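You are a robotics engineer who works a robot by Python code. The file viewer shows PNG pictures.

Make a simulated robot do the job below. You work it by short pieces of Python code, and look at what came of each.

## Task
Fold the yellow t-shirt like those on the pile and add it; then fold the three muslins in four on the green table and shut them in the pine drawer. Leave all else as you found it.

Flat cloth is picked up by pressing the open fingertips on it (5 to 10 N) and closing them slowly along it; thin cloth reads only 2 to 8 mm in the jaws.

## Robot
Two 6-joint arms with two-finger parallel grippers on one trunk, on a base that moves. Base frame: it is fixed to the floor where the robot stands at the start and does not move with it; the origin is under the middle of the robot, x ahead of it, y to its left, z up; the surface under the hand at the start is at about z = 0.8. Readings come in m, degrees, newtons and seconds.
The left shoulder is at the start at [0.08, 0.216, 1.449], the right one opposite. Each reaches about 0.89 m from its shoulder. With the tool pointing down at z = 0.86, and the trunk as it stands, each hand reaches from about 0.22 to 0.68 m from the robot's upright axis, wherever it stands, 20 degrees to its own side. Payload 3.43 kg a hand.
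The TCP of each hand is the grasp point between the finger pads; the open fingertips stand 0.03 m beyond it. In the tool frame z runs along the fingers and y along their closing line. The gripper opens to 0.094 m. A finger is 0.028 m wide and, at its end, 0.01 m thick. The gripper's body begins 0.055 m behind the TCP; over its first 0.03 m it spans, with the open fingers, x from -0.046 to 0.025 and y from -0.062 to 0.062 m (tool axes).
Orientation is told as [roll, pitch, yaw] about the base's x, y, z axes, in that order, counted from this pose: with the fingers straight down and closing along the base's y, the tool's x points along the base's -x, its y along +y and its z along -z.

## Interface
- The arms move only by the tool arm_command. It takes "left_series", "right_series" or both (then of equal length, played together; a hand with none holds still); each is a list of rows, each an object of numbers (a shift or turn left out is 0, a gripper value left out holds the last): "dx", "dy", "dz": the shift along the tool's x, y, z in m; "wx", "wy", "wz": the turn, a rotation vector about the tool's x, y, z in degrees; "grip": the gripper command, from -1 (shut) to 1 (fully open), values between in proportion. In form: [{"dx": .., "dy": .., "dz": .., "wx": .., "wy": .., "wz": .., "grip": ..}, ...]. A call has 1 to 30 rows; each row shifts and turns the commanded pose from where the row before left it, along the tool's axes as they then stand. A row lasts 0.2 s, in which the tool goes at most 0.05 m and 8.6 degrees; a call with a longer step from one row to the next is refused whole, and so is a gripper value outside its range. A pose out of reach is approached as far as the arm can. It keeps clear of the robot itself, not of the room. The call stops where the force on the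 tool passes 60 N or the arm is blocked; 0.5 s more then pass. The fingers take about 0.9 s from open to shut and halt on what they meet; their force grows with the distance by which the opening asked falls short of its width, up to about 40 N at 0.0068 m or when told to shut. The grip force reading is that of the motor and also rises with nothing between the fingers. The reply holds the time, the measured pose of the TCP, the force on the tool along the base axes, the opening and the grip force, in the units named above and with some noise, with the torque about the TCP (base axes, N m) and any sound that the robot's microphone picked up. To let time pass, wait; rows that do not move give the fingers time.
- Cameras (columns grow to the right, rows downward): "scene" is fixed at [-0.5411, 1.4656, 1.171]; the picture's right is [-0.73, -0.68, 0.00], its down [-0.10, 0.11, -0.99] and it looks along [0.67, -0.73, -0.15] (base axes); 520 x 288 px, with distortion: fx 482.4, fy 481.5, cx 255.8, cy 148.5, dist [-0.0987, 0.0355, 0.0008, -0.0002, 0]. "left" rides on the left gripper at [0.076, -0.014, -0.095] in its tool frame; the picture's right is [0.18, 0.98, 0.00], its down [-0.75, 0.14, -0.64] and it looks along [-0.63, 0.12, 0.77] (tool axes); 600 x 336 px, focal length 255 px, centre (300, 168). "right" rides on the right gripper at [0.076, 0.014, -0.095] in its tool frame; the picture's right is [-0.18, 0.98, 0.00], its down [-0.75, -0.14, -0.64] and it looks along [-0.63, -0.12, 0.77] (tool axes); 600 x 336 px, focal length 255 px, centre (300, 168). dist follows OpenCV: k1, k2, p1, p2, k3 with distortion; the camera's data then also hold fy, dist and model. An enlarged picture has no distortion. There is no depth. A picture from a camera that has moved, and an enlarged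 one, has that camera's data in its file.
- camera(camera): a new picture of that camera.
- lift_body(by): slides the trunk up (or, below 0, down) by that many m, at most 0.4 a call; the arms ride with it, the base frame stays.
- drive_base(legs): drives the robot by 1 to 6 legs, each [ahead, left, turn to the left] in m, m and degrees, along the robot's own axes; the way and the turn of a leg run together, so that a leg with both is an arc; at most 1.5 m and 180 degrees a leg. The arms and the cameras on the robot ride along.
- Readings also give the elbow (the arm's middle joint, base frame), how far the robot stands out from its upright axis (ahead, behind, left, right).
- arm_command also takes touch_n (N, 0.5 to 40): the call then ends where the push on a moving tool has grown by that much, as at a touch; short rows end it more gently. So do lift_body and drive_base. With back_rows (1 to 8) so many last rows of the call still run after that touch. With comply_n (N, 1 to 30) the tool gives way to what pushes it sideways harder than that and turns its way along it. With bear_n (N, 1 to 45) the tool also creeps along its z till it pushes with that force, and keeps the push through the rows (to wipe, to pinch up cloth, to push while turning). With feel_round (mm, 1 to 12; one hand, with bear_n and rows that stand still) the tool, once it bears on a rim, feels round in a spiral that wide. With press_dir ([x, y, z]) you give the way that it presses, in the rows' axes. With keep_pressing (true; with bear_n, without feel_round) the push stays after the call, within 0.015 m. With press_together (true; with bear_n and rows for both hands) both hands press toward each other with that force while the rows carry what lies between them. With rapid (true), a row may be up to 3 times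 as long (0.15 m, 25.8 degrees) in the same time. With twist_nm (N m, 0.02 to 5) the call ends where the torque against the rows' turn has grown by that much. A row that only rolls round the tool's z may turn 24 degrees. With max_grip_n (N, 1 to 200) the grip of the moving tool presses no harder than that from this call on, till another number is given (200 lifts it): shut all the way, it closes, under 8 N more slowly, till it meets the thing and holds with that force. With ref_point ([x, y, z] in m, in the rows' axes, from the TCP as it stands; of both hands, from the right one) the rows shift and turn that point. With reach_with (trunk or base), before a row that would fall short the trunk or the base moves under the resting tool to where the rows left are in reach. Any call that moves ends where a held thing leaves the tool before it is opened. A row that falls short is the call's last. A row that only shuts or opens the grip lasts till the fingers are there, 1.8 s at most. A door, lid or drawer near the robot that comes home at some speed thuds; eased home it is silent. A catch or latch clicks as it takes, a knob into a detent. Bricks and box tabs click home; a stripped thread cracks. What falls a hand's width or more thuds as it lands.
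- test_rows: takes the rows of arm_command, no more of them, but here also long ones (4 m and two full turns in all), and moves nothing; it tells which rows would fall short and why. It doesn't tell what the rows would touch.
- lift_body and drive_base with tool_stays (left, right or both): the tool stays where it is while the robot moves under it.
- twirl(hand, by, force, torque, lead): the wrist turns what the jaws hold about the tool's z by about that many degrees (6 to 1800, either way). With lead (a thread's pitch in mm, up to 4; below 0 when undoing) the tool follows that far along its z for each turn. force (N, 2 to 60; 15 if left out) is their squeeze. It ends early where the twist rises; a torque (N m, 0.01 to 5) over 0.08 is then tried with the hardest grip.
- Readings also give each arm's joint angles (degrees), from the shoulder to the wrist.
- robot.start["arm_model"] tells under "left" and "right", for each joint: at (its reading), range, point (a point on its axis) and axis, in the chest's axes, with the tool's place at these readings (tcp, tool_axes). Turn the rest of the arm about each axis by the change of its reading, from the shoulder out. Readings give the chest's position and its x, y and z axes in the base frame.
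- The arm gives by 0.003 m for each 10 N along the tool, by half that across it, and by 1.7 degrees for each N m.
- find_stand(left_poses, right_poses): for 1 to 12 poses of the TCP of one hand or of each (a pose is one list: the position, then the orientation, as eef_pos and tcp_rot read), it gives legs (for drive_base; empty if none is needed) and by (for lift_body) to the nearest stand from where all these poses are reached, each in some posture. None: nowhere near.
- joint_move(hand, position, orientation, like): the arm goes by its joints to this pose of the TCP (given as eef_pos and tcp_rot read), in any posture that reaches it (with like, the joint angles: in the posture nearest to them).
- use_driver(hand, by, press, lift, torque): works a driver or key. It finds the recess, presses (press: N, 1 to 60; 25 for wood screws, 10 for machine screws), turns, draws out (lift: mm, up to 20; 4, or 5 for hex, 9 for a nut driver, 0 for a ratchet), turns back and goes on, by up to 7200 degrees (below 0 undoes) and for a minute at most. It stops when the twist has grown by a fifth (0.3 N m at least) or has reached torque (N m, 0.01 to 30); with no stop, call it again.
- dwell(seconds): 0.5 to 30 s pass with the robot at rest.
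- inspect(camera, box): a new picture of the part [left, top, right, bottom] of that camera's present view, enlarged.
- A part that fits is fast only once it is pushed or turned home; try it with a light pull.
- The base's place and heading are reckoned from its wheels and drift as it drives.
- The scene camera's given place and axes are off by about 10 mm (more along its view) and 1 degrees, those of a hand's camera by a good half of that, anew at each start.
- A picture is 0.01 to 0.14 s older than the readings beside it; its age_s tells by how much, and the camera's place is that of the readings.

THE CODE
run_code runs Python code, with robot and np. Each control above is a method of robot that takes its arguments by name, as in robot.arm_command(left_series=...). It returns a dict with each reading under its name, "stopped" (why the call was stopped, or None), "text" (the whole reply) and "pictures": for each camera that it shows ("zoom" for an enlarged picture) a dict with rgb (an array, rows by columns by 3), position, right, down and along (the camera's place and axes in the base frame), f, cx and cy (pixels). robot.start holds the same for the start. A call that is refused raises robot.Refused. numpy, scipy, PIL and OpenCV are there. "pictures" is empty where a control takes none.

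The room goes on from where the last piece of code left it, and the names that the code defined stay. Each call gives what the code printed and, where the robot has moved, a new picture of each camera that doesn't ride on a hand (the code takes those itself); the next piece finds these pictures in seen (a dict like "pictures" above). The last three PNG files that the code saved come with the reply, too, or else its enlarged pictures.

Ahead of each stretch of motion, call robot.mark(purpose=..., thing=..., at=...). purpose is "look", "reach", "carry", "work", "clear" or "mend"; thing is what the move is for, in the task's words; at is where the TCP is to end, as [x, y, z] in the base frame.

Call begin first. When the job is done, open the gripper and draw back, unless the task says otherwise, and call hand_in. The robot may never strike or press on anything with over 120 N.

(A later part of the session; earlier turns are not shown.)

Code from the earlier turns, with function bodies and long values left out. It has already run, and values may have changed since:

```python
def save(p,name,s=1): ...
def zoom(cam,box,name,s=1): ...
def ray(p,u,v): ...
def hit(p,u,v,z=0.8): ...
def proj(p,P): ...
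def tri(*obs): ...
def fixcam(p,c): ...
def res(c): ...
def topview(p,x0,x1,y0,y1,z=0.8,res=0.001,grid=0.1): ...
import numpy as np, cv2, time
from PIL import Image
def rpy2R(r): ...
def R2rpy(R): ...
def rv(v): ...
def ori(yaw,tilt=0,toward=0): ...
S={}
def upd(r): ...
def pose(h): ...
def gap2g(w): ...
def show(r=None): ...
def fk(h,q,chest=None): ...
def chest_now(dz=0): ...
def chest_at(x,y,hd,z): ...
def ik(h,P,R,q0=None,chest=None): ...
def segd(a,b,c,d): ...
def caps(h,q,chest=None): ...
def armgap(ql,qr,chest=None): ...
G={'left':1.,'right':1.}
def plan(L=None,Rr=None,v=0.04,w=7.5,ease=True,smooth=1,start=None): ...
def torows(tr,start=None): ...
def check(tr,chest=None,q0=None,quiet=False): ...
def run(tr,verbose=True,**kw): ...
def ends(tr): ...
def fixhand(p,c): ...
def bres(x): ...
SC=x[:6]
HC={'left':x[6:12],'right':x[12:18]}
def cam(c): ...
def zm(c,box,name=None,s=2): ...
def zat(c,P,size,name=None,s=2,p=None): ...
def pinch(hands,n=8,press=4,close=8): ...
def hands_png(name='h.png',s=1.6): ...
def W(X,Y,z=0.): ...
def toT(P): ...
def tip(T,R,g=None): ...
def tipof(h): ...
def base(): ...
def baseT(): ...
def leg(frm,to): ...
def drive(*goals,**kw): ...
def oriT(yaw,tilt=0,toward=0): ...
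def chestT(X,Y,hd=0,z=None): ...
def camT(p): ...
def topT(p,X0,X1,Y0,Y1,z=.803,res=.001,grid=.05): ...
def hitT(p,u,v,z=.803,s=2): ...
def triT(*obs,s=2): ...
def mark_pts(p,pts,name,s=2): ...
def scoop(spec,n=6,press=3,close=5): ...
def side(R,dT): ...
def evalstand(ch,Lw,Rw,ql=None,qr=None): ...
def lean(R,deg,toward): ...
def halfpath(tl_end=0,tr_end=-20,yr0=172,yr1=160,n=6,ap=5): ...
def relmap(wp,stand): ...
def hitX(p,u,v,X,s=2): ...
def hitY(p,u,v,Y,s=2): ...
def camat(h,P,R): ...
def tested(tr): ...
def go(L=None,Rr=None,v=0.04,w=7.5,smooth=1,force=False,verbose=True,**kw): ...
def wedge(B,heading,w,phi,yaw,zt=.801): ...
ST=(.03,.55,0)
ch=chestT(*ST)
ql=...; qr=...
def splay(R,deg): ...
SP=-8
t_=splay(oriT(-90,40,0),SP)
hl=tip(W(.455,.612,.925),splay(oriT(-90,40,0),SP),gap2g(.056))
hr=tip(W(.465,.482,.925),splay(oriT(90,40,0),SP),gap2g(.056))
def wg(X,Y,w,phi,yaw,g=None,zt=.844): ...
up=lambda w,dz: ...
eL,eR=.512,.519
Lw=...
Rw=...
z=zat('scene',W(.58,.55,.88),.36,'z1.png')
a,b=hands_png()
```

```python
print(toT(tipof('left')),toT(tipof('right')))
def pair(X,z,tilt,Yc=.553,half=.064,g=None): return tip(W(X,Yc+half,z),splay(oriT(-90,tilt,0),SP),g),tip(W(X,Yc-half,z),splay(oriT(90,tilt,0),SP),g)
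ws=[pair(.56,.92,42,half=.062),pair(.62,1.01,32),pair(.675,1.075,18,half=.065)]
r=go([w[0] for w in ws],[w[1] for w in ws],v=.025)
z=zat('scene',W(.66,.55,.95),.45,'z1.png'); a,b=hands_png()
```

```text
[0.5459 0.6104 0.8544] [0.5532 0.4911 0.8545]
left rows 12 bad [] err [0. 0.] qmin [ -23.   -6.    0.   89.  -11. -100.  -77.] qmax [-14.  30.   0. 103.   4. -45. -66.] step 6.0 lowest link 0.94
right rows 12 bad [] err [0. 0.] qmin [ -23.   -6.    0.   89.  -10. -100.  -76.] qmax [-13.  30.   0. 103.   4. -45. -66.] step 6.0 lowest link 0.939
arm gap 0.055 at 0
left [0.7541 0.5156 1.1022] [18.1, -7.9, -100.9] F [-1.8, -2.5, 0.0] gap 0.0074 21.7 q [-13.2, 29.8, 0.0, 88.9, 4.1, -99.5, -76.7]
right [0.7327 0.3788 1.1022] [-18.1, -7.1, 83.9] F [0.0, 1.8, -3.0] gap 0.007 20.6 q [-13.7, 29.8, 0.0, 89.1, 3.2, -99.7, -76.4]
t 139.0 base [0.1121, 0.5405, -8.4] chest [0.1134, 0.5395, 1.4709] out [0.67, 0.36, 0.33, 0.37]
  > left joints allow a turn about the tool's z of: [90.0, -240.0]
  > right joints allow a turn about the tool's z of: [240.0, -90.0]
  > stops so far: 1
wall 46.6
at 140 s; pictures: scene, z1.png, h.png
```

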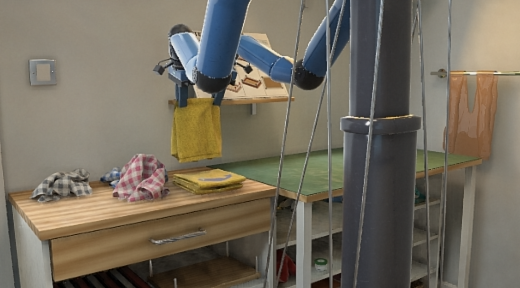

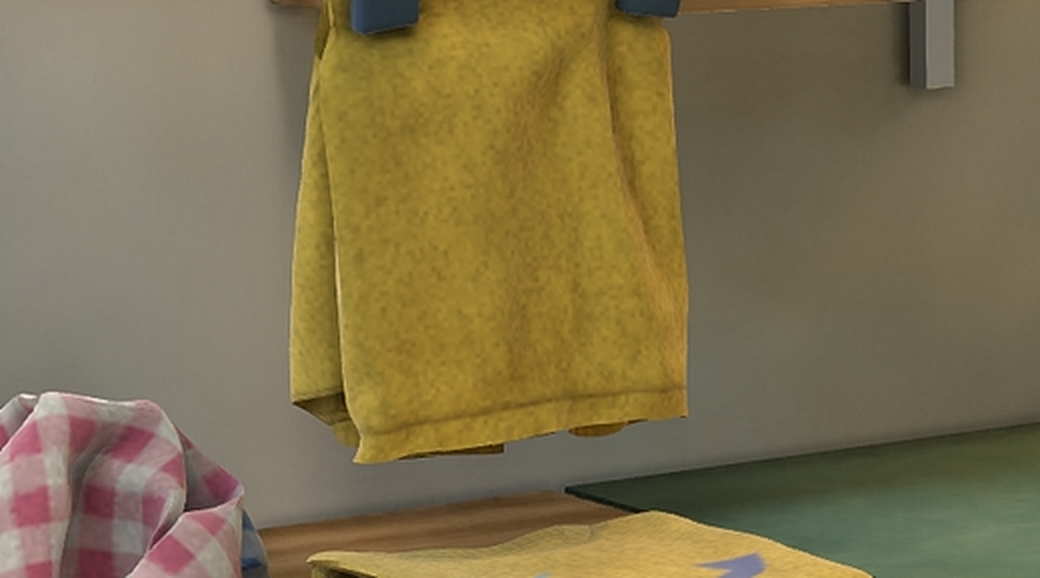

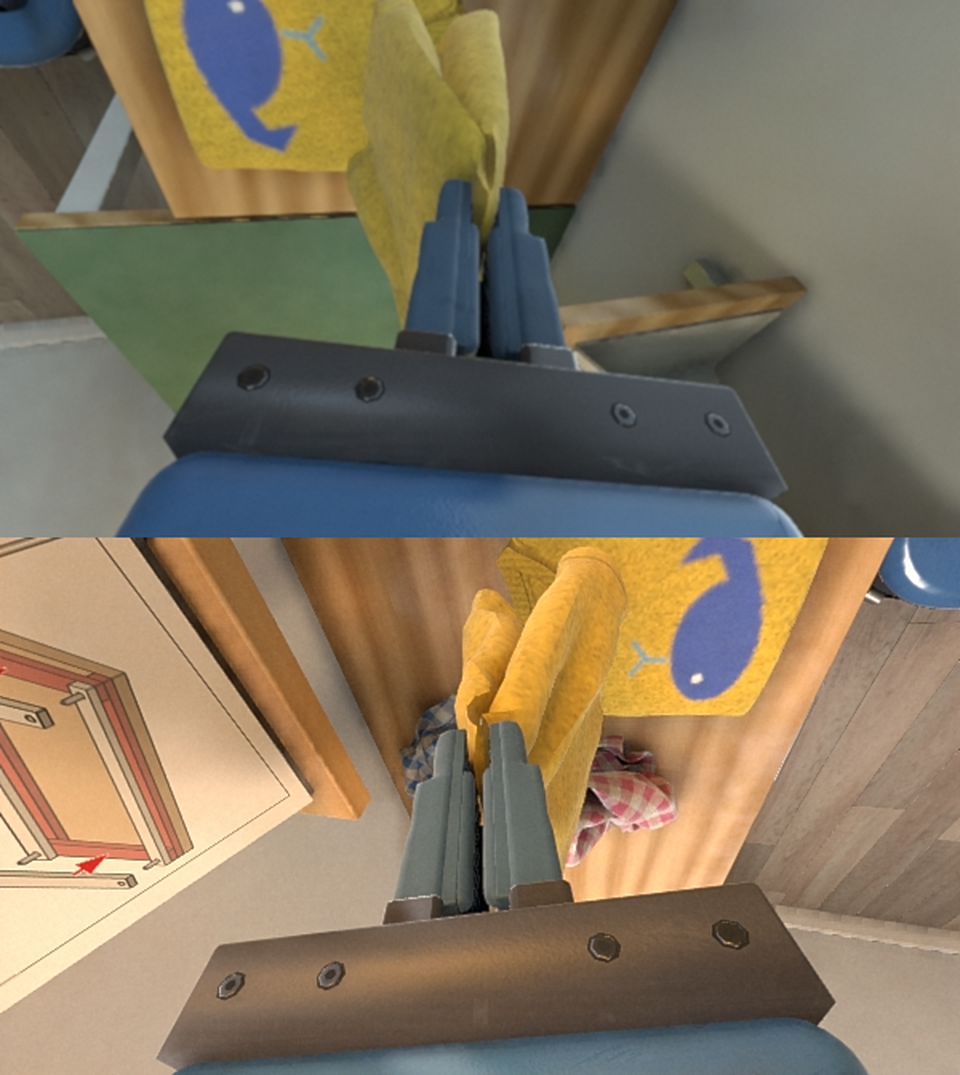

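```python
pr_=hitT(a,205,168,.83,1.6); pl_=hitT(b,748,714-537.6,.83,1.6); print(pr_,pl_, hitY(z,357,463,.635),hitY(z,687,416,.475))
Yc=(pr_[1]+pl_[1])/2; Xf=(pr_[0]+pl_[0])/2; print(Yc,Xf)
ws=[pair(.70,1.062,42,Yc),pair(.745,1.034,54,Yc),pair(.742,1.022,54,Yc),pair(.665,.985,54,Yc),pair(.60,.94,56,Yc),pair(.558,.895,58,Yc),pair(Xf+.026,.862,60,Yc)]
r=go([w[0] for w in ws],[w[1] for w in ws],v=.018,w=6)
z=zat('scene',W(.6,.55,.88),.4,'z1.png'); a,b=hands_png()
```

```text
[0.5221 0.4668 0.83  ] [0.5292 0.6425 0.83  ] [0.6597 0.635  0.8846] [0.65   0.475  0.8884]
0.5546259387084523 0.5256220381669972
left rows 24 bad [] err [0. 0.] qmin [-26. -10.   0.  83. -47. -94. -79.] qmax [-14.  27.   0.  96.   3. -19. -32.] step 8.0 lowest link 0.889
right rows 24 bad [] err [0. 0.] qmin [-27. -10.   0.  82. -50. -94. -78.] qmax [-14.  27.   0.  96.   2. -21. -29.] step 8.0 lowest link 0.889
arm gap 0.061 at 5
left [0.6138 0.5372 0.877 ] [59.9, -3.9, -105.6] F [-2.5, -2.1, 1.5] gap 0.0074 20.4 q [-25.7, -9.9, 0.0, 83.0, -45.7, -19.8, -33.2]
right [0.5932 0.4022 0.8772] [-60.2, -4.3, 88.0] F [0.7, 0.4, 0.0] gap 0.007 20.2 q [-27.1, -9.6, 0.0, 82.5, -49.8, -20.9, -27.9]
t 145.9 base [0.1121, 0.5405, -8.4] chest [0.1132, 0.5394, 1.4709] out [0.53, 0.36, 0.33, 0.37]
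  > left joints allow a turn about the tool's z of: [140.0, -200.0]
  > right joints allow a turn about the tool's z of: [200.0, -140.0]
  > stops so far: 1
wall 78.1
at 146 s; pictures: scene, z1.png, h.png
```

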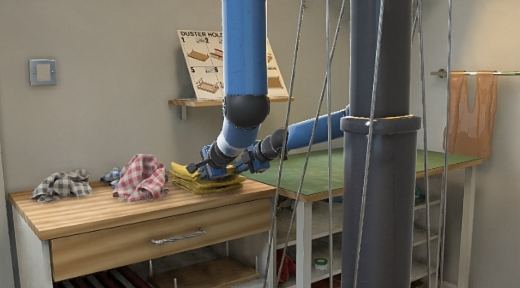

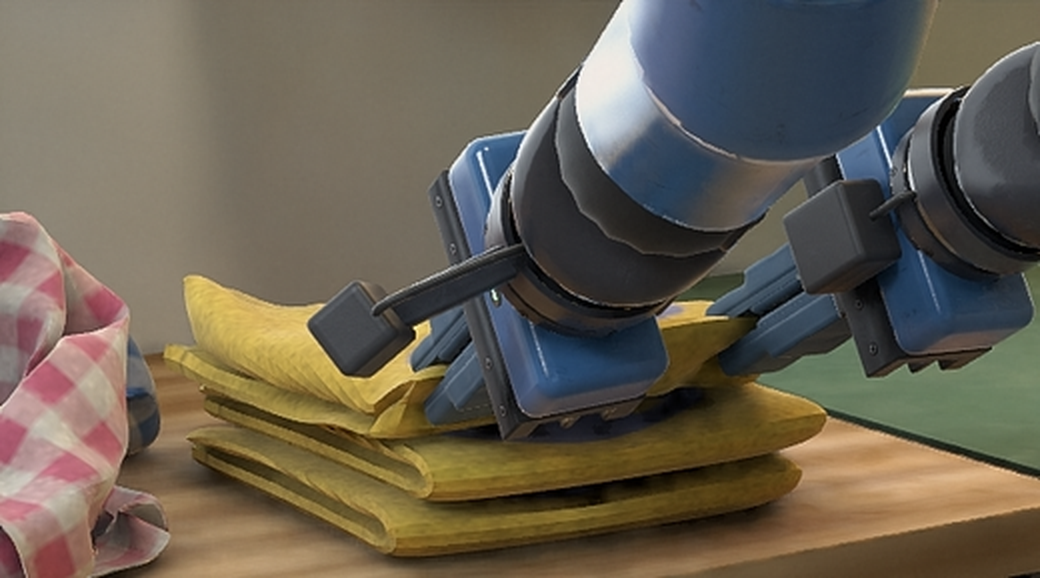

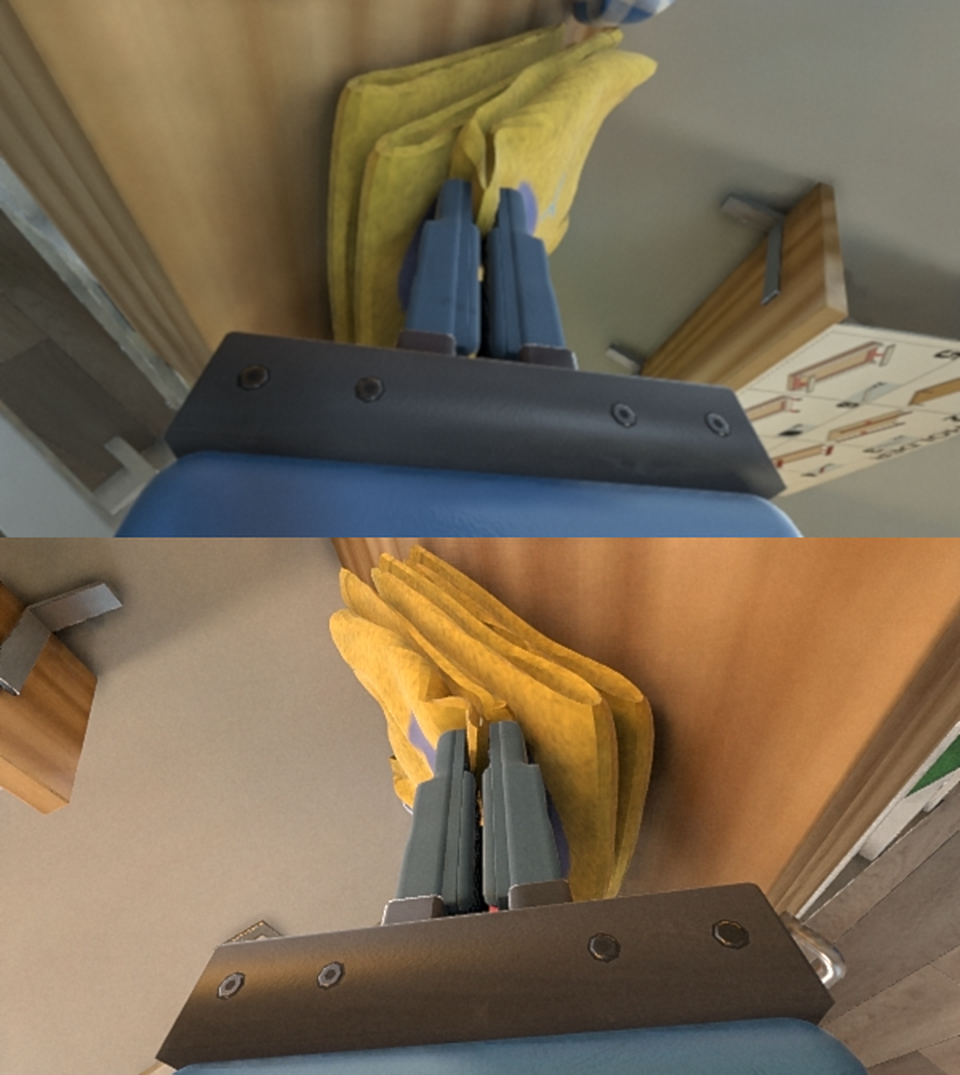

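```python
ws=[pair(Xf+.012,.861,60,Yc),pair(Xf+.013,.865,60,Yc,g=gap2g(.026)),pair(Xf-.04,.872,58,Yc,g=gap2g(.03))]
Lw=[w[0] for w in ws]+[tip(W(.47,.65,.96),oriT(-55,36,0),gap2g(.06)),tip(W(.50,.67,1.06),oriT(-5,14,0),1.)]
Rw=[w[1] for w in ws]+[tip(W(.47,.44,.96),oriT(65,36,0),gap2g(.06)),tip(W(.49,.40,1.04),oriT(35,16,0),1.)]
robot.mark(purpose='clear',thing='yellow t-shirt',at=Lw[-1][0].tolist())
r=go(Lw,Rw,v=[.008,.002,.015,.04,.04])
z=zat('scene',W(.6,.55,.87),.36,'z1.png'); a,b=hands_png()
Image.fromarray(np.hstack([topT(a,.45,.8,.4,.7,z=.86,res=.0005),topT(b,.45,.8,.4,.7,z=.86,res=.0005)])).save('t1.png')
```

```text
left rows 22 bad [] err [1.6 1. ] qmin [ -33.  -20.    0.   84.  -49. -114.  -31.] qmax [-16.   6.   0. 124.  -4. -20.   9.] step 8.0 lowest link 0.889
right rows 22 bad [] err [0. 0.] qmin [ -34.  -20.    0.   83.  -52. -110.  -39.] qmax [-11.   1.   0. 125.  -3. -21. -25.] step 7.0 lowest link 0.889
arm gap 0.061 at 0
left [0.588  0.588  1.0887] [1.0, -14.3, -14.1] F [-2.0, -1.3, -0.2] gap 0.0932 0.0 q [-16.3, 6.3, 0.0, 123.0, -4.0, -115.3, 8.6]
right [0.5366 0.3229 1.0684] [-9.8, -13.2, 27.5] F [-0.9, 0.8, -1.7] gap 0.0932 0.1 q [-11.6, 0.5, 0.0, 125.4, -3.8, -109.9, -24.9]
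t 151.3 base [0.1121, 0.5405, -8.4] chest [0.1134, 0.5394, 1.4709] out [0.5, 0.36, 0.33, 0.37]
  > left joints allow a turn about the tool's z of: [180.0, -160.0]
  > right joints allow a turn about the tool's z of: [190.0, -140.0]
  > stops so far: 1
wall 20.5
at 151 s; pictures: scene, z1.png, h.png, t1.png
```

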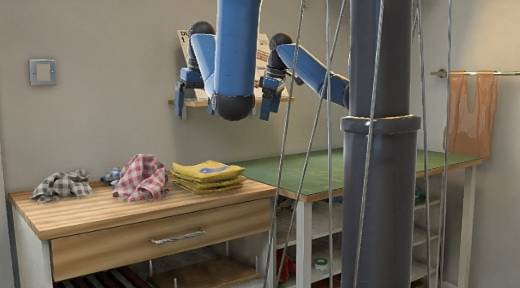

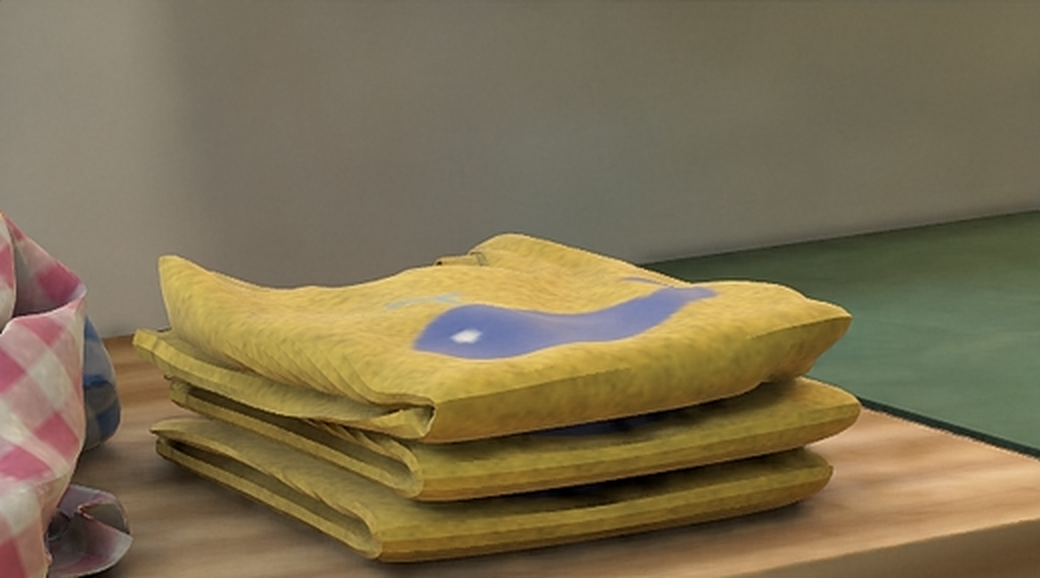

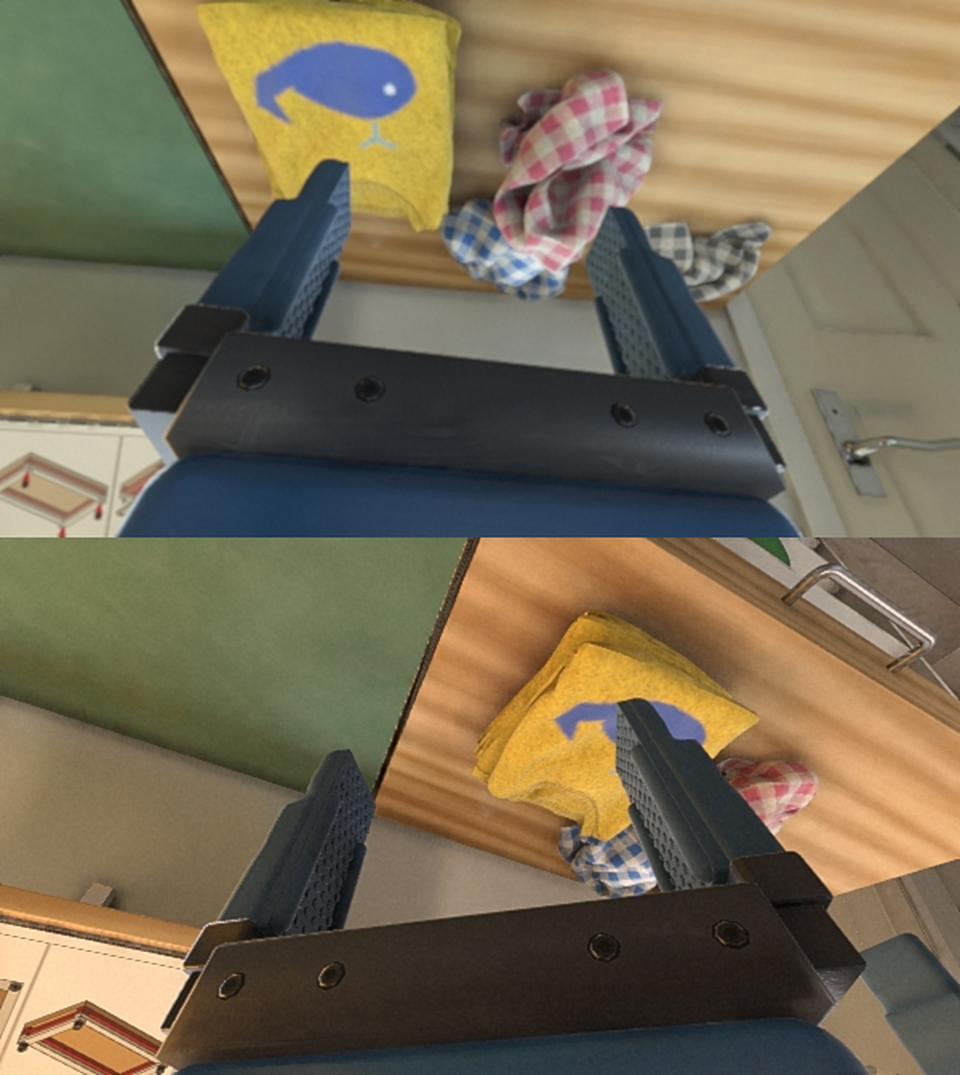

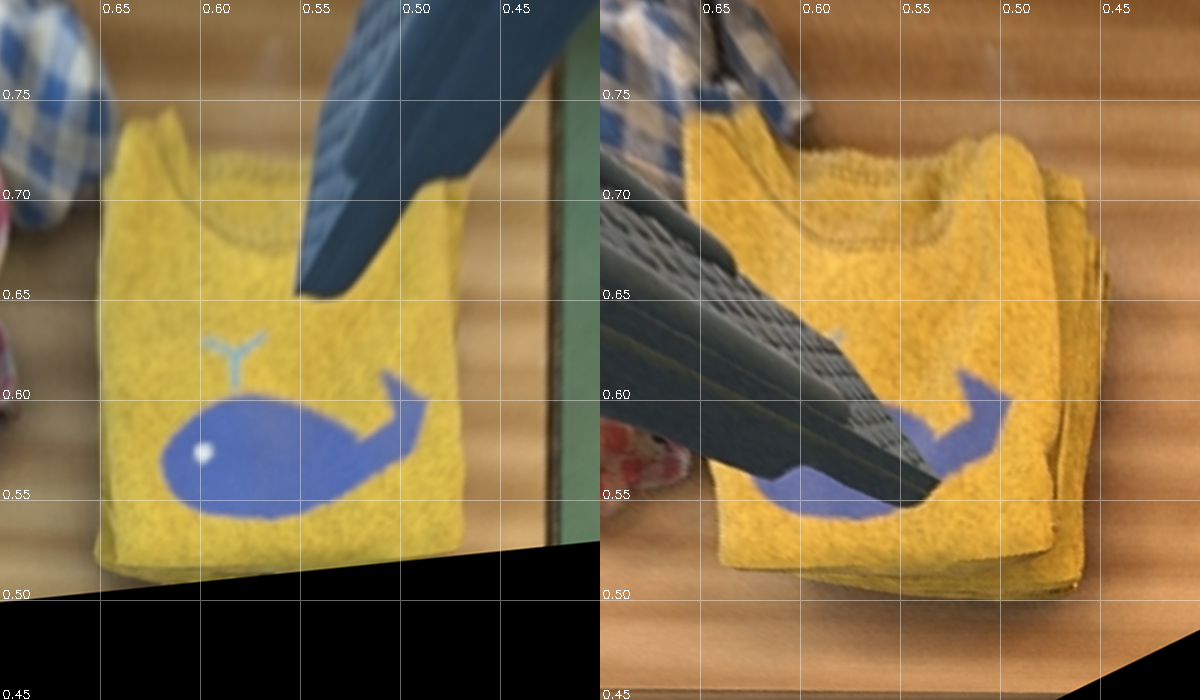

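```python
za=zm('left',[265,30,425,190],'z1.png',2); zg=zm('left',[390,120,500,200],'z2.png',2); zs=zm('scene',[95,148,180,208],'z3.png',2)
print(za['rgb'].shape,zg['rgb'].shape,zs['rgb'].shape)
```

```text
(336, 600, 3) (336, 600, 3) (289, 520, 3)
at 151 s; pictures: z1.png, z2.png, z3.png
```

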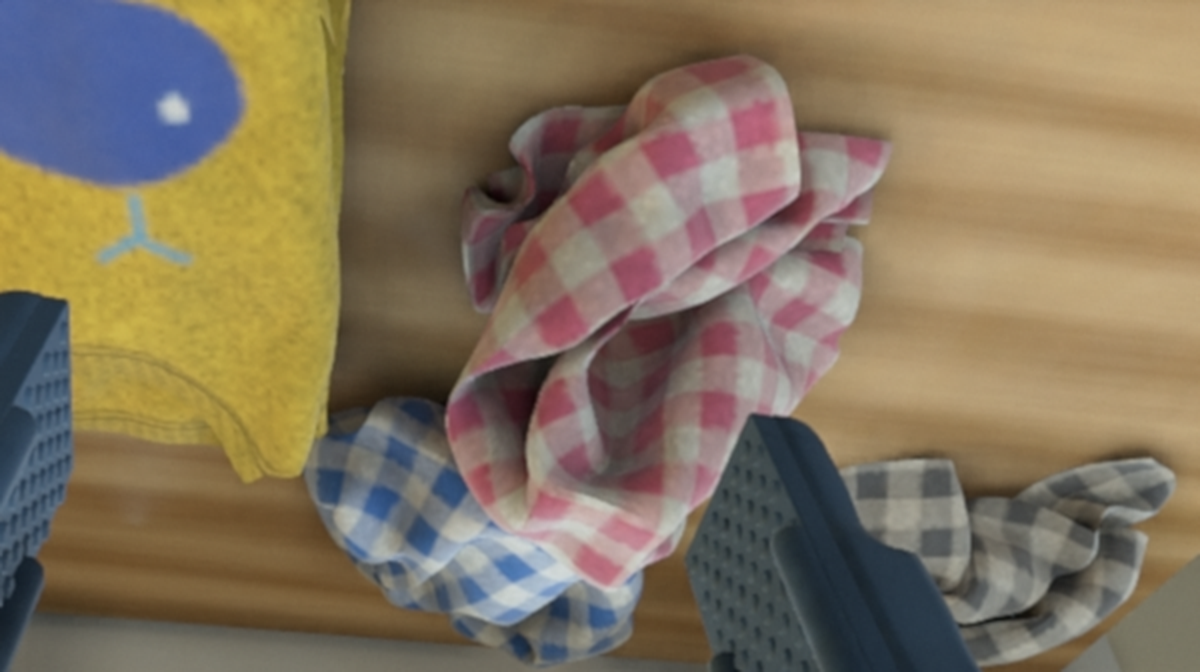

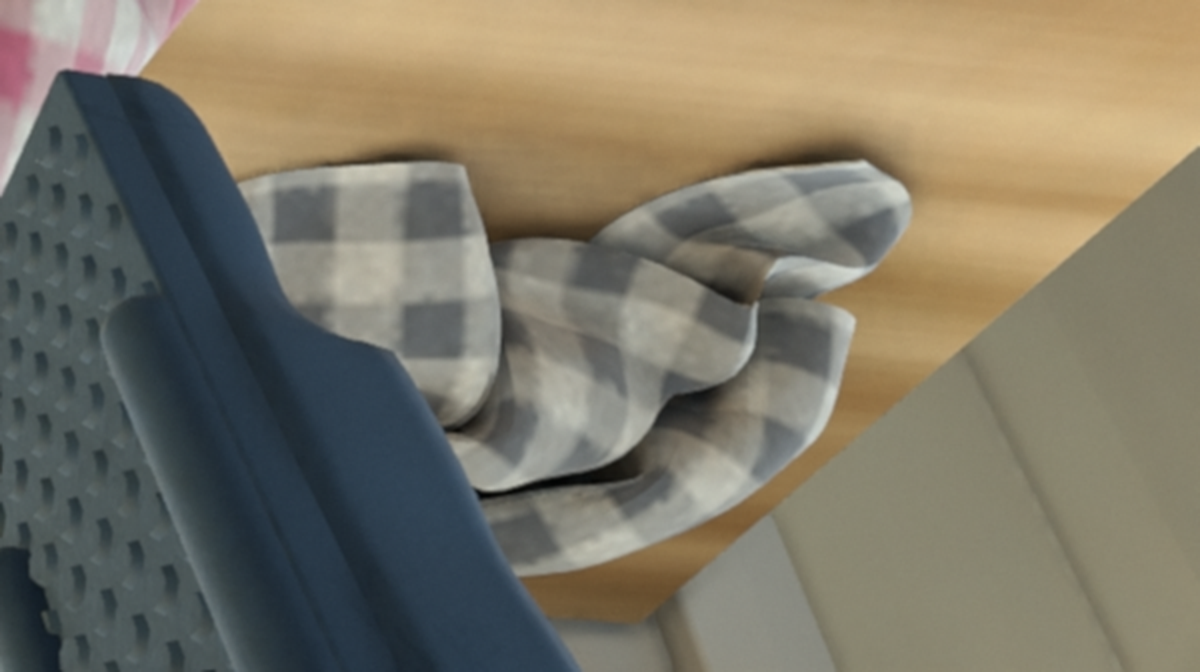

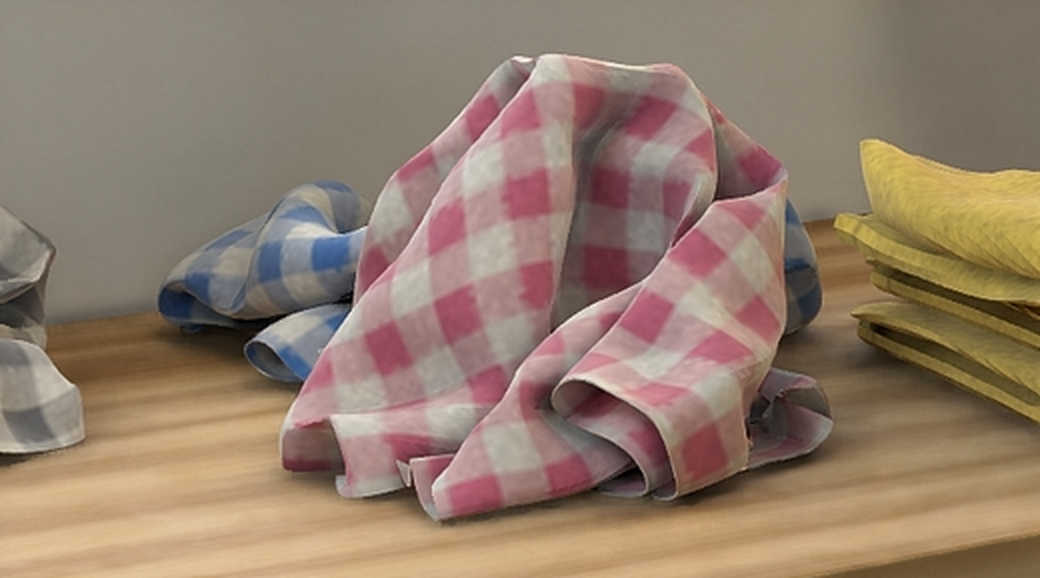

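```python
zh=zm('scene',[135,215,225,265],'z1.png'); zr=zm('right',[460,0,600,100],'z2.png')
PS=cam('scene')
print('cab corner FL top',hitT(PS,125,697,.798,3),'FR',hitT(PS,833,566,.798,3))
for u,v in((150,720),(163,845),(812,595),(810,690)): print(hitX(PS,u,v,.465,3))
print('table corner',hitT(b,478,0,.8,1.6),'cab front',hitT(b,672,0,.798,1.6),hitT(b,958,725-537.6,.798,1.6))
```

```text
cab corner FL top [0.4529 1.1257 0.798 ] FR [0.4497 0.3867 0.798 ]
[0.465  1.1052 0.7706]
[0.465  1.1043 0.6591]
[0.465  0.4043 0.765 ]
[0.465  0.4079 0.6564]
table corner [0.5217 0.3785 0.8   ] cab front [0.4611 0.5049 0.798 ] [0.4678 0.8563 0.798 ]
at 151 s; pictures: z1.png, z2.png
```

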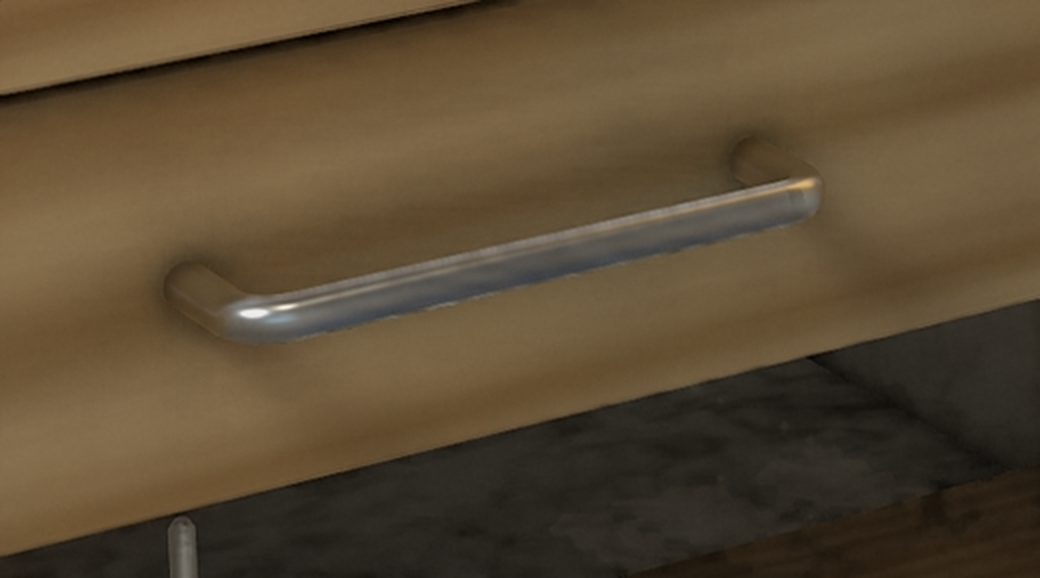

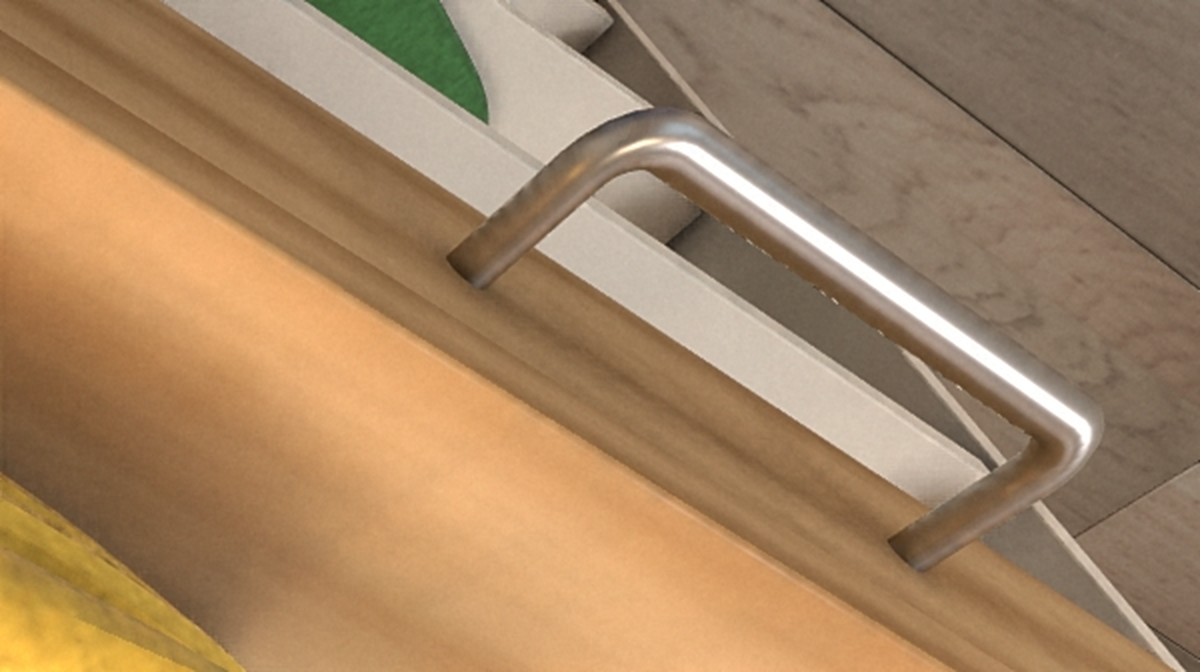

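```python
OFF=np.array([.013,.003,0.])
def offcam(p):
    q=dict(p); q['position']=np.array(p['position'])+W(OFF[0],OFF[1]); return q
def cam(c):
    p=robot.camera(camera=c)['pictures'][c]
    return offcam(fixcam(p,SC)) if c=='scene' else fixhand(p,HC[c])
def zm(c,box,name=None,s=2):
    p=robot.inspect(camera=c,box=[int(b) for b in box])['pictures']['zoom']
    if name: save(p,name,s)
    return offcam(fixcam(p,SC)) if c=='scene' else fixhand(p,HC[c])
zh=offcam(zh)
for o1,o2 in(((zr,650,135),(zh,805,197)),((zr,1075,440),(zh,245,320)),((zr,466,272),(zh,750,158)),((zr,906,554),(zh,185,285))): print(triT(o1,o2))
for X,zz,t in((-.15,1.33,60),(-.15,1.28,70),(-.18,1.30,65),(-.12,1.33,60)):
    ch=chestT(X,.53,0,zz); q=[0,0,0,60,0,-20,-90]
    for Xh in(.42,.3,.17):
        q,e,_=ik('left',W(Xh,.755,.71),oriT(-90,t,0),q,ch); print(X,zz,t,Xh,q.round(),round(e),toT(fk('left',q,ch)[2][3]))
```

```text
(array([0.4409, 0.6821, 0.7142]), array([0.0009, 0.0009]))
(array([0.4441, 0.8362, 0.7135]), array([0.0022, 0.0022]))
(array([0.4778, 0.6769, 0.7139]), array([0.0012, 0.0012]))
(array([0.4792, 0.8368, 0.7133]), array([0.0013, 0.0013]))
-0.15 1.33 60 0.42 [   2.   -1.    0.   68.   11.   -8. -102.] 0 [-0.0371  0.7466  0.9674]
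-0.15 1.33 60 0.3 [   3.  -19.    0.   85.   22.   -7. -113.] 0 [-0.1524  0.7417  0.9753]
-0.15 1.33 60 0.17 [  8. -36.   0.  93. -71.   8. -23.] 0 [-0.2518  0.7186  1.0155]
-0.15 1.28 70 0.42 [   2.   -5.    0.   76.   48.   -2. -139.] 0 [-0.0619  0.7459  0.916 ]
-0.15 1.28 70 0.3 [   3.  -23.    0.   92.   81.   -2. -171.] 1 [-0.1748  0.7408  0.9313]
-0.15 1.28 70 0.17 [ 11. -40.   0.  98. -44.  15. -51.] 0 [-0.2694  0.7066  0.9776]
-0.18 1.3 65 0.42 [   2.    2.    0.   68.   16.   -5. -106.] 0 [-0.0519  0.747   0.9392]
-0.18 1.3 65 0.3 [   2.  -17.    0.   86.   27.   -5. -118.] 0 [-0.1699  0.7426  0.9427]
-0.18 1.3 65 0.17 [  6. -35.   0.  96. -59.   7. -34.] 0 [-0.2752  0.7263  0.9813]
-0.12 1.33 60 0.42 [   2.   -5.    0.   73.   12.   -8. -102.] 0 [-0.0379  0.7457  0.9659]
-0.12 1.33 60 0.3 [   3.  -23.    0.   88.   32.   -5. -123.] 0 [-0.148   0.7395  0.9823]
-0.12 1.33 60 0.17 [ 16. -40.   0.  94. -72.  14. -27.] 0 [-0.2351  0.69    1.0275]
at 151 s; pictures: none, as the robot has not moved
```

```python
robot.mark(purpose='reach',thing='pine drawer handle',at=W(.43,.758,.725).tolist())
r=drive((-.15,.52,0))
if not r['stopped']:
    r=upd(robot.lift_body(by=-.12)); show(r)
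    RD=oriT(-90,50,0); ax=RD[:,2]; Hb=W(.442,.758,.714)
    r=go([tip(W(.37,.73,.83),oriT(-65,40,0),gap2g(.05)),tip(Hb-.045*ax,RD,gap2g(.034))],None)
a=cam('left'); mark_pts(a,[W(.442,y,.714) for y in(.682,.72,.758,.80)],'z1.png'); z=zat('scene',Hb,.4,'z2.png')
```

```text
left [0.407  0.5812 1.0869] [0.9, -14.2, -14.6] F [-1.9, -0.8, 1.5] gap 0.0932 0.0 q [-16.3, 6.3, 0.0, 123.0, -4.0, -115.3, 8.6]
right [0.3529 0.3169 1.0672] [-9.6, -12.7, 26.9] F [-1.4, 0.1, -0.9] gap 0.0932 0.1 q [-11.6, 0.7, 0.0, 125.3, -3.8, -110.3, -24.9]
t 153.0 base [-0.0706, 0.5399, -9.0] chest [-0.0668, 0.5372, 1.4709] out [0.5, 0.35, 0.33, 0.34]
  > stops so far: 1
baseT [-0.1515  0.523  -0.3   ]
left [0.4026 0.5813 0.9689] [1.0, -14.3, -14.6] F [-1.7, -1.4, 0.4] gap 0.0932 0.1 q [-16.2, 6.3, 0.0, 123.1, -3.9, -115.3, 8.5]
right [0.3487 0.3166 0.9492] [-9.6, -12.9, 26.9] F [0.3, 0.2, -0.7] gap 0.0932 0.1 q [-11.6, 0.7, 0.0, 125.3, -3.8, -110.3, -24.9]
t 155.1 base [-0.0743, 0.539, -8.7] chest [-0.0725, 0.5369, 1.3512] out [0.5, 0.35, 0.33, 0.34]
  > stops so far: 1
left rows 14 bad [] err [0. 0.] qmin [ -16.  -10.    0.   86.   -8. -110.  -99.] qmax [  5.   4.   0. 123.   7. -30.   1.] step 9.0 lowest link 0.791
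arm gap 0.134 at 0
left [0.4961 0.6902 0.7607] [49.9, 0.0, -98.8] F [-2.2, -0.4, 0.3] gap 0.0351 0.1 q [4.5, -6.4, 0.0, 85.9, 6.9, -29.8, -98.8]
right [0.3487 0.3165 0.9487] [-9.6, -12.9, 26.9] F [0.1, 0.2, -0.7] gap 0.0932 0.2 q [-11.6, 0.7, 0.0, 125.3, -3.8, -110.2, -24.9]
t 158.9 base [-0.0743, 0.539, -8.7] chest [-0.0725, 0.5369, 1.3511] out [0.58, 0.35, 0.34, 0.34]
  > left joints allow a turn about the tool's z of: [70.0, -270.0]
  > stops so far: 1
wall 4.9
at 159 s; pictures: scene, z1.png, z2.png
```

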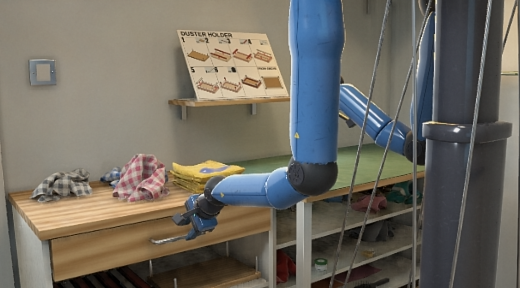

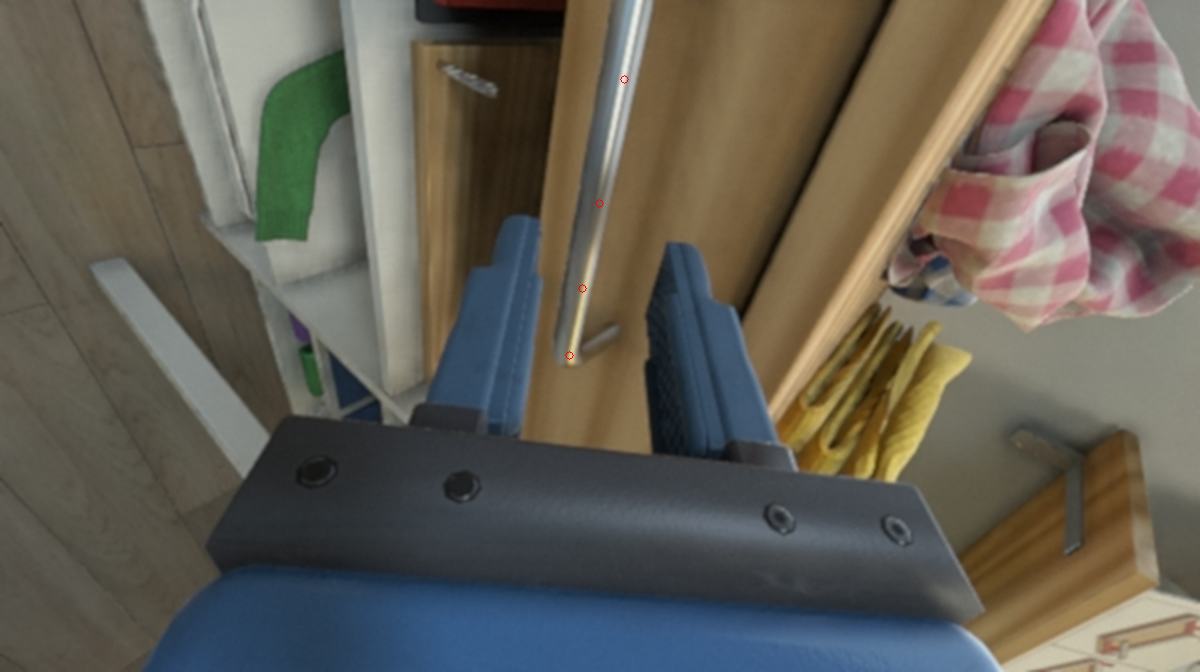

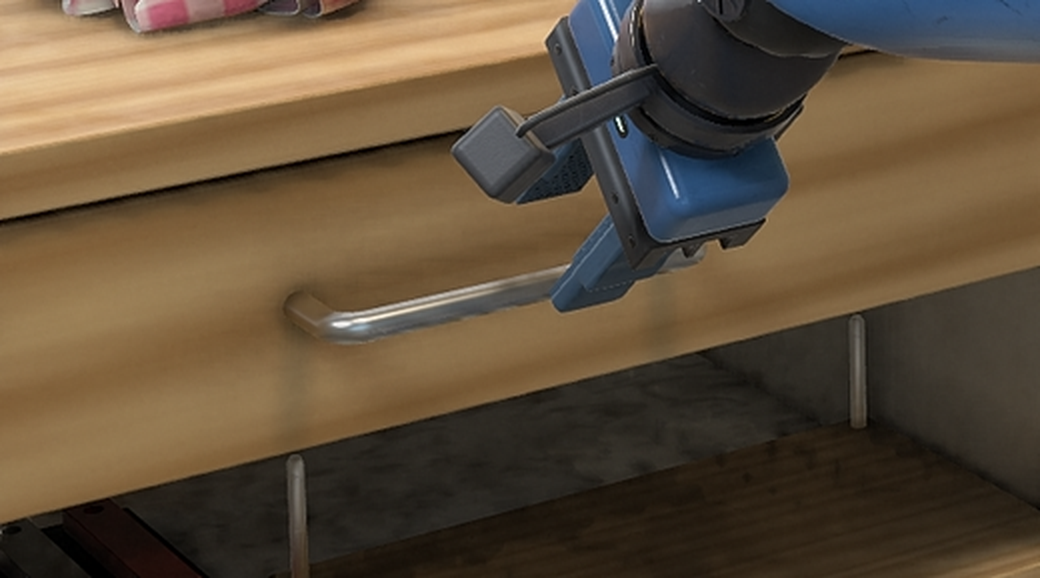

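```python
r=go([tip(Hb+.013*ax+W(0,0,-.001),RD)],None,v=.015)
r=upd(robot.arm_command(left_series=[dict(grip=-1.)])); G['left']=-1.; show(r)
robot.mark(purpose='work',thing='pine drawer: pull it open',at=(pose('left')[0]-W(.27,0)).tolist())
P0,Rn=pose('left')
if S['left_finger_gap']>.006:
    tr=plan([(P0-W(.02,0),Rn),(P0-W(.21,0),Rn)],None,v=[.008,.018]); print(tested(tr)); check(tr)
    r=run(tr,comply_n=8)
z=zat('scene',Hb,.9,'z2.png')
```

```text
left rows 5 bad [] err [0. 0.] qmin [   4.   -4.    0.   69.    7.  -28. -100.] qmax [  4.   3.   0.  82.   8. -22. -99.] step 4.0 lowest link 0.753
arm gap 0.292 at 0
left [0.5385 0.6841 0.7241] [49.9, 0.0, -98.8] F [-2.5, -1.4, 0.9] gap 0.0351 0.1 q [4.0, 2.8, 0.0, 68.9, 8.1, -22.1, -100.1]
right [0.3488 0.3166 0.9487] [-9.6, -12.9, 26.9] F [0.2, 0.0, -1.1] gap 0.0932 0.0 q [-11.6, 0.7, 0.0, 125.3, -3.8, -110.2, -24.9]
t 160.2 base [-0.0743, 0.539, -8.7] chest [-0.0723, 0.5369, 1.3511] out [0.62, 0.35, 0.34, 0.34]
  > left joints allow a turn about the tool's z of: [70.0, -270.0]
  > stops so far: 1
wall 1.5
left [0.5383 0.684  0.7238] [50.1, 0.4, -99.2] F [-4.3, -2.0, 1.3] gap 0.0117 40.1 q [4.0, 2.8, 0.0, 68.8, 8.1, -21.8, -100.6]
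right [0.3489 0.3167 0.9487] [-9.6, -12.9, 26.9] F [0.2, 0.2, -1.0] gap 0.0932 0.0 q [-11.6, 0.7, 0.0, 125.3, -3.8, -110.3, -24.9]
t 161.7 base [-0.0743, 0.5391, -8.7] chest [-0.0722, 0.5371, 1.3511] out [0.62, 0.35, 0.34, 0.34]
  > left joints allow a turn about the tool's z of: [70.0, -270.0]
  > stops so far: 1
every row is in reach
left rows 15 bad [] err [0. 0.] qmin [   4.  -29.    0.   70.    8.  -23. -120.] qmax [  10.    2.    0.   95.   24.  -18. -101.] step 3.0 lowest link 0.752
arm gap 0.294 at 0
left [0.3324 0.7179 0.724 ] [50.7, 0.2, -99.6] F [0.3, 0.6, 0.2] gap 0.0117 40.4 q [11.6, -28.5, 0.0, 95.0, 30.2, -18.7, -126.8]
right [0.3492 0.3166 0.9485] [-9.6, -12.9, 26.9] F [0.7, 0.8, -1.5] gap 0.0932 0.0 q [-11.6, 0.7, 0.0, 125.3, -3.8, -110.2, -24.9]
t 165.1 base [-0.0744, 0.539, -8.7] chest [-0.0717, 0.5372, 1.3512] out [0.5, 0.35, 0.35, 0.34]
  > left joints allow a turn about the tool's z of: [40.0, -300.0]
  > stops so far: 1
wall 5.5
at 165 s; pictures: scene, z2.png
```

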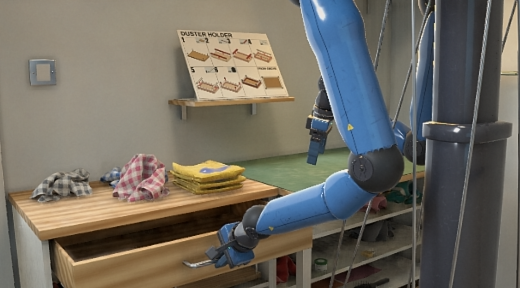

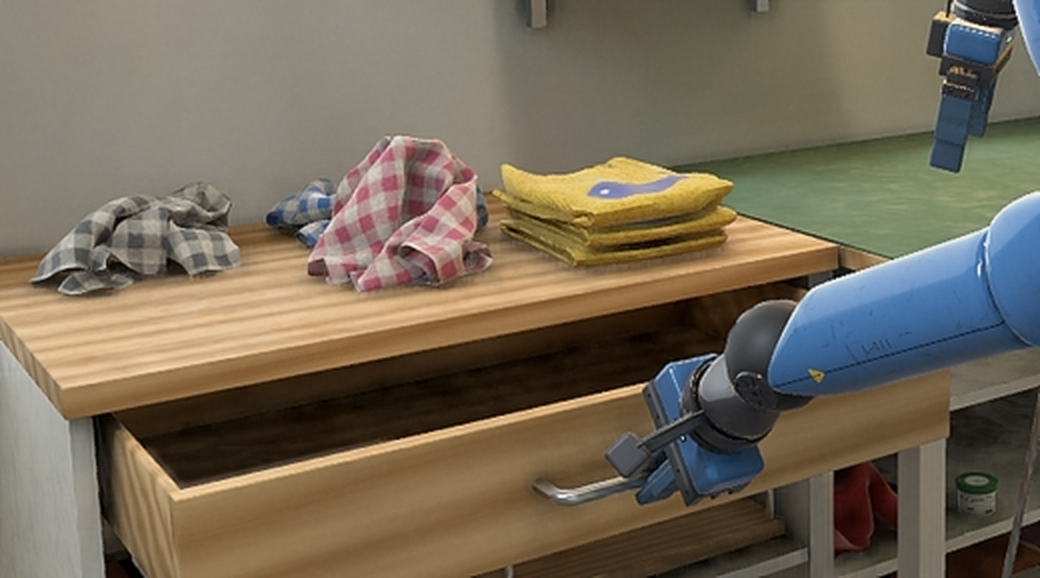

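```python
P0,Rn=pose('left')
r=go([(P0-W(.07,0),Rn)],None,v=.012,touch_n=12)
print(toT(tipof('left')))
```

```text
left rows 7 bad [] err [0. 0.] qmin [  13.  -37.    0.   96.   33.  -22. -160.] qmax [  23.  -30.    0.   98.   56.  -18. -131.] step 6.0 lowest link 0.752
arm gap 0.292 at 6
left hand would fall short: row 4, 5, 6 (row 4: the arm would meet the robot's body; short by 0.01 m and 0.0 degrees; the last pose is in reach with the trunk moved by 0.15 m; with reach_with the robot looks for a place from which the rows are in reach)
Traceback (most recent call last):
  File "code69", line 3, in <module>
    r=go([(P0-W(.07,0),Rn)],None,v=.012,touch_n=12)
  File "code44", line 12, in go
    raise Exception('plan not reachable')
Exception: plan not reachable
at 165 s; pictures: scene
```

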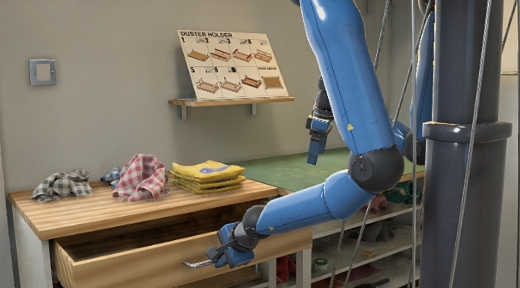

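```python
bar=tipof('left')-.013*Rn[:,2]; R2=lean(Rn,-18,0)
r=go([tip(bar-W(.07,0)+.013*R2[:,2],R2)],None,v=.012,touch_n=14)
print(toT(tipof('left')))
```

```text
left rows 7 bad [] err [0. 0.] qmin [  12.  -34.    0.   97.   12.  -41. -122.] qmax [  13.  -30.    0.  107.   25.  -22. -110.] step 4.0 lowest link 0.757
arm gap 0.311 at 6
left [0.2678 0.7285 0.728 ] [33.1, 0.1, -99.8] F [1.1, 3.8, -3.6] gap 0.0117 40.5 q [13.5, -34.4, 0.0, 106.8, 11.9, -40.7, -111.2]
right [0.349  0.3168 0.9486] [-9.6, -12.9, 26.9] F [0.2, 0.9, -1.6] gap 0.0932 0.1 q [-11.6, 0.7, 0.0, 125.3, -3.8, -110.2, -24.9]
t 168.2 base [-0.0743, 0.539, -8.7] chest [-0.0721, 0.5373, 1.3511] out [0.5, 0.35, 0.35, 0.34]
  > left joints allow a turn about the tool's z of: [60.0, -280.0]
  > stops so far: 1
wall 4.1
[0.1709 0.7604 0.7029]
at 168 s; pictures: scene
```

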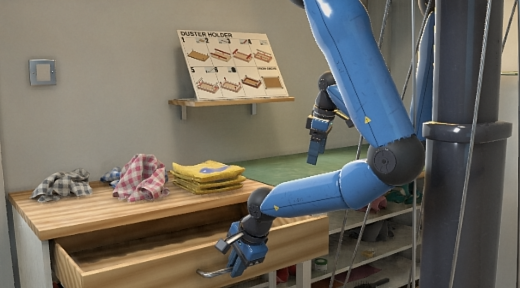

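```python
robot.mark(purpose='reach',thing='pink muslin',at=W(.48,.78,1.0).tolist())
P0,Rn=pose('left'); T0=tipof('left')
Lw=[tip(T0,Rn,gap2g(.034)),tip(T0-.035*Rn[:,2],lean(Rn,-6,0)),tip(W(.17,.765,.82),oriT(-75,18,0),gap2g(.06)),tip(W(.32,.78,.93),oriT(-30,14,0),gap2g(.08)),tip(W(.49,.78,.96),oriT(0,15,0),1.)]
r=go(Lw,None,v=[.04,.02,.04,.04,.04])
a=cam('left'); save(a,'h.png',2); za=zat('left',W(.62,.77,.85),.3,'z1.png'); zs=zm('scene',[95,148,180,208],'z3.png',2)
```

```text
left rows 17 bad [] err [0. 0.] qmin [   5.  -36.    0.   91.    1. -113. -111.] qmax [ 13.  30.   0. 131.  11. -42.  -5.] step 12.0 lowest link 0.781
arm gap 0.267 at 10
left [0.5951 0.6974 0.984 ] [-0.6, -14.1, -8.7] F [-2.4, -0.8, 1.6] gap 0.094 0.1 q [5.5, 30.0, 0.0, 90.0, 1.9, -106.0, -4.6]
right [0.3488 0.3166 0.9487] [-9.6, -12.9, 26.9] F [0.3, 0.1, -1.7] gap 0.0932 0.0 q [-11.6, 0.7, 0.0, 125.3, -3.8, -110.2, -24.9]
t 172.6 base [-0.0743, 0.539, -8.7] chest [-0.0724, 0.5369, 1.3511] out [0.66, 0.35, 0.33, 0.34]
  > left joints allow a turn about the tool's z of: [160.0, -170.0]
  > stops so far: 1
wall 5.1
at 173 s; pictures: scene, h.png, z1.png, z3.png
```

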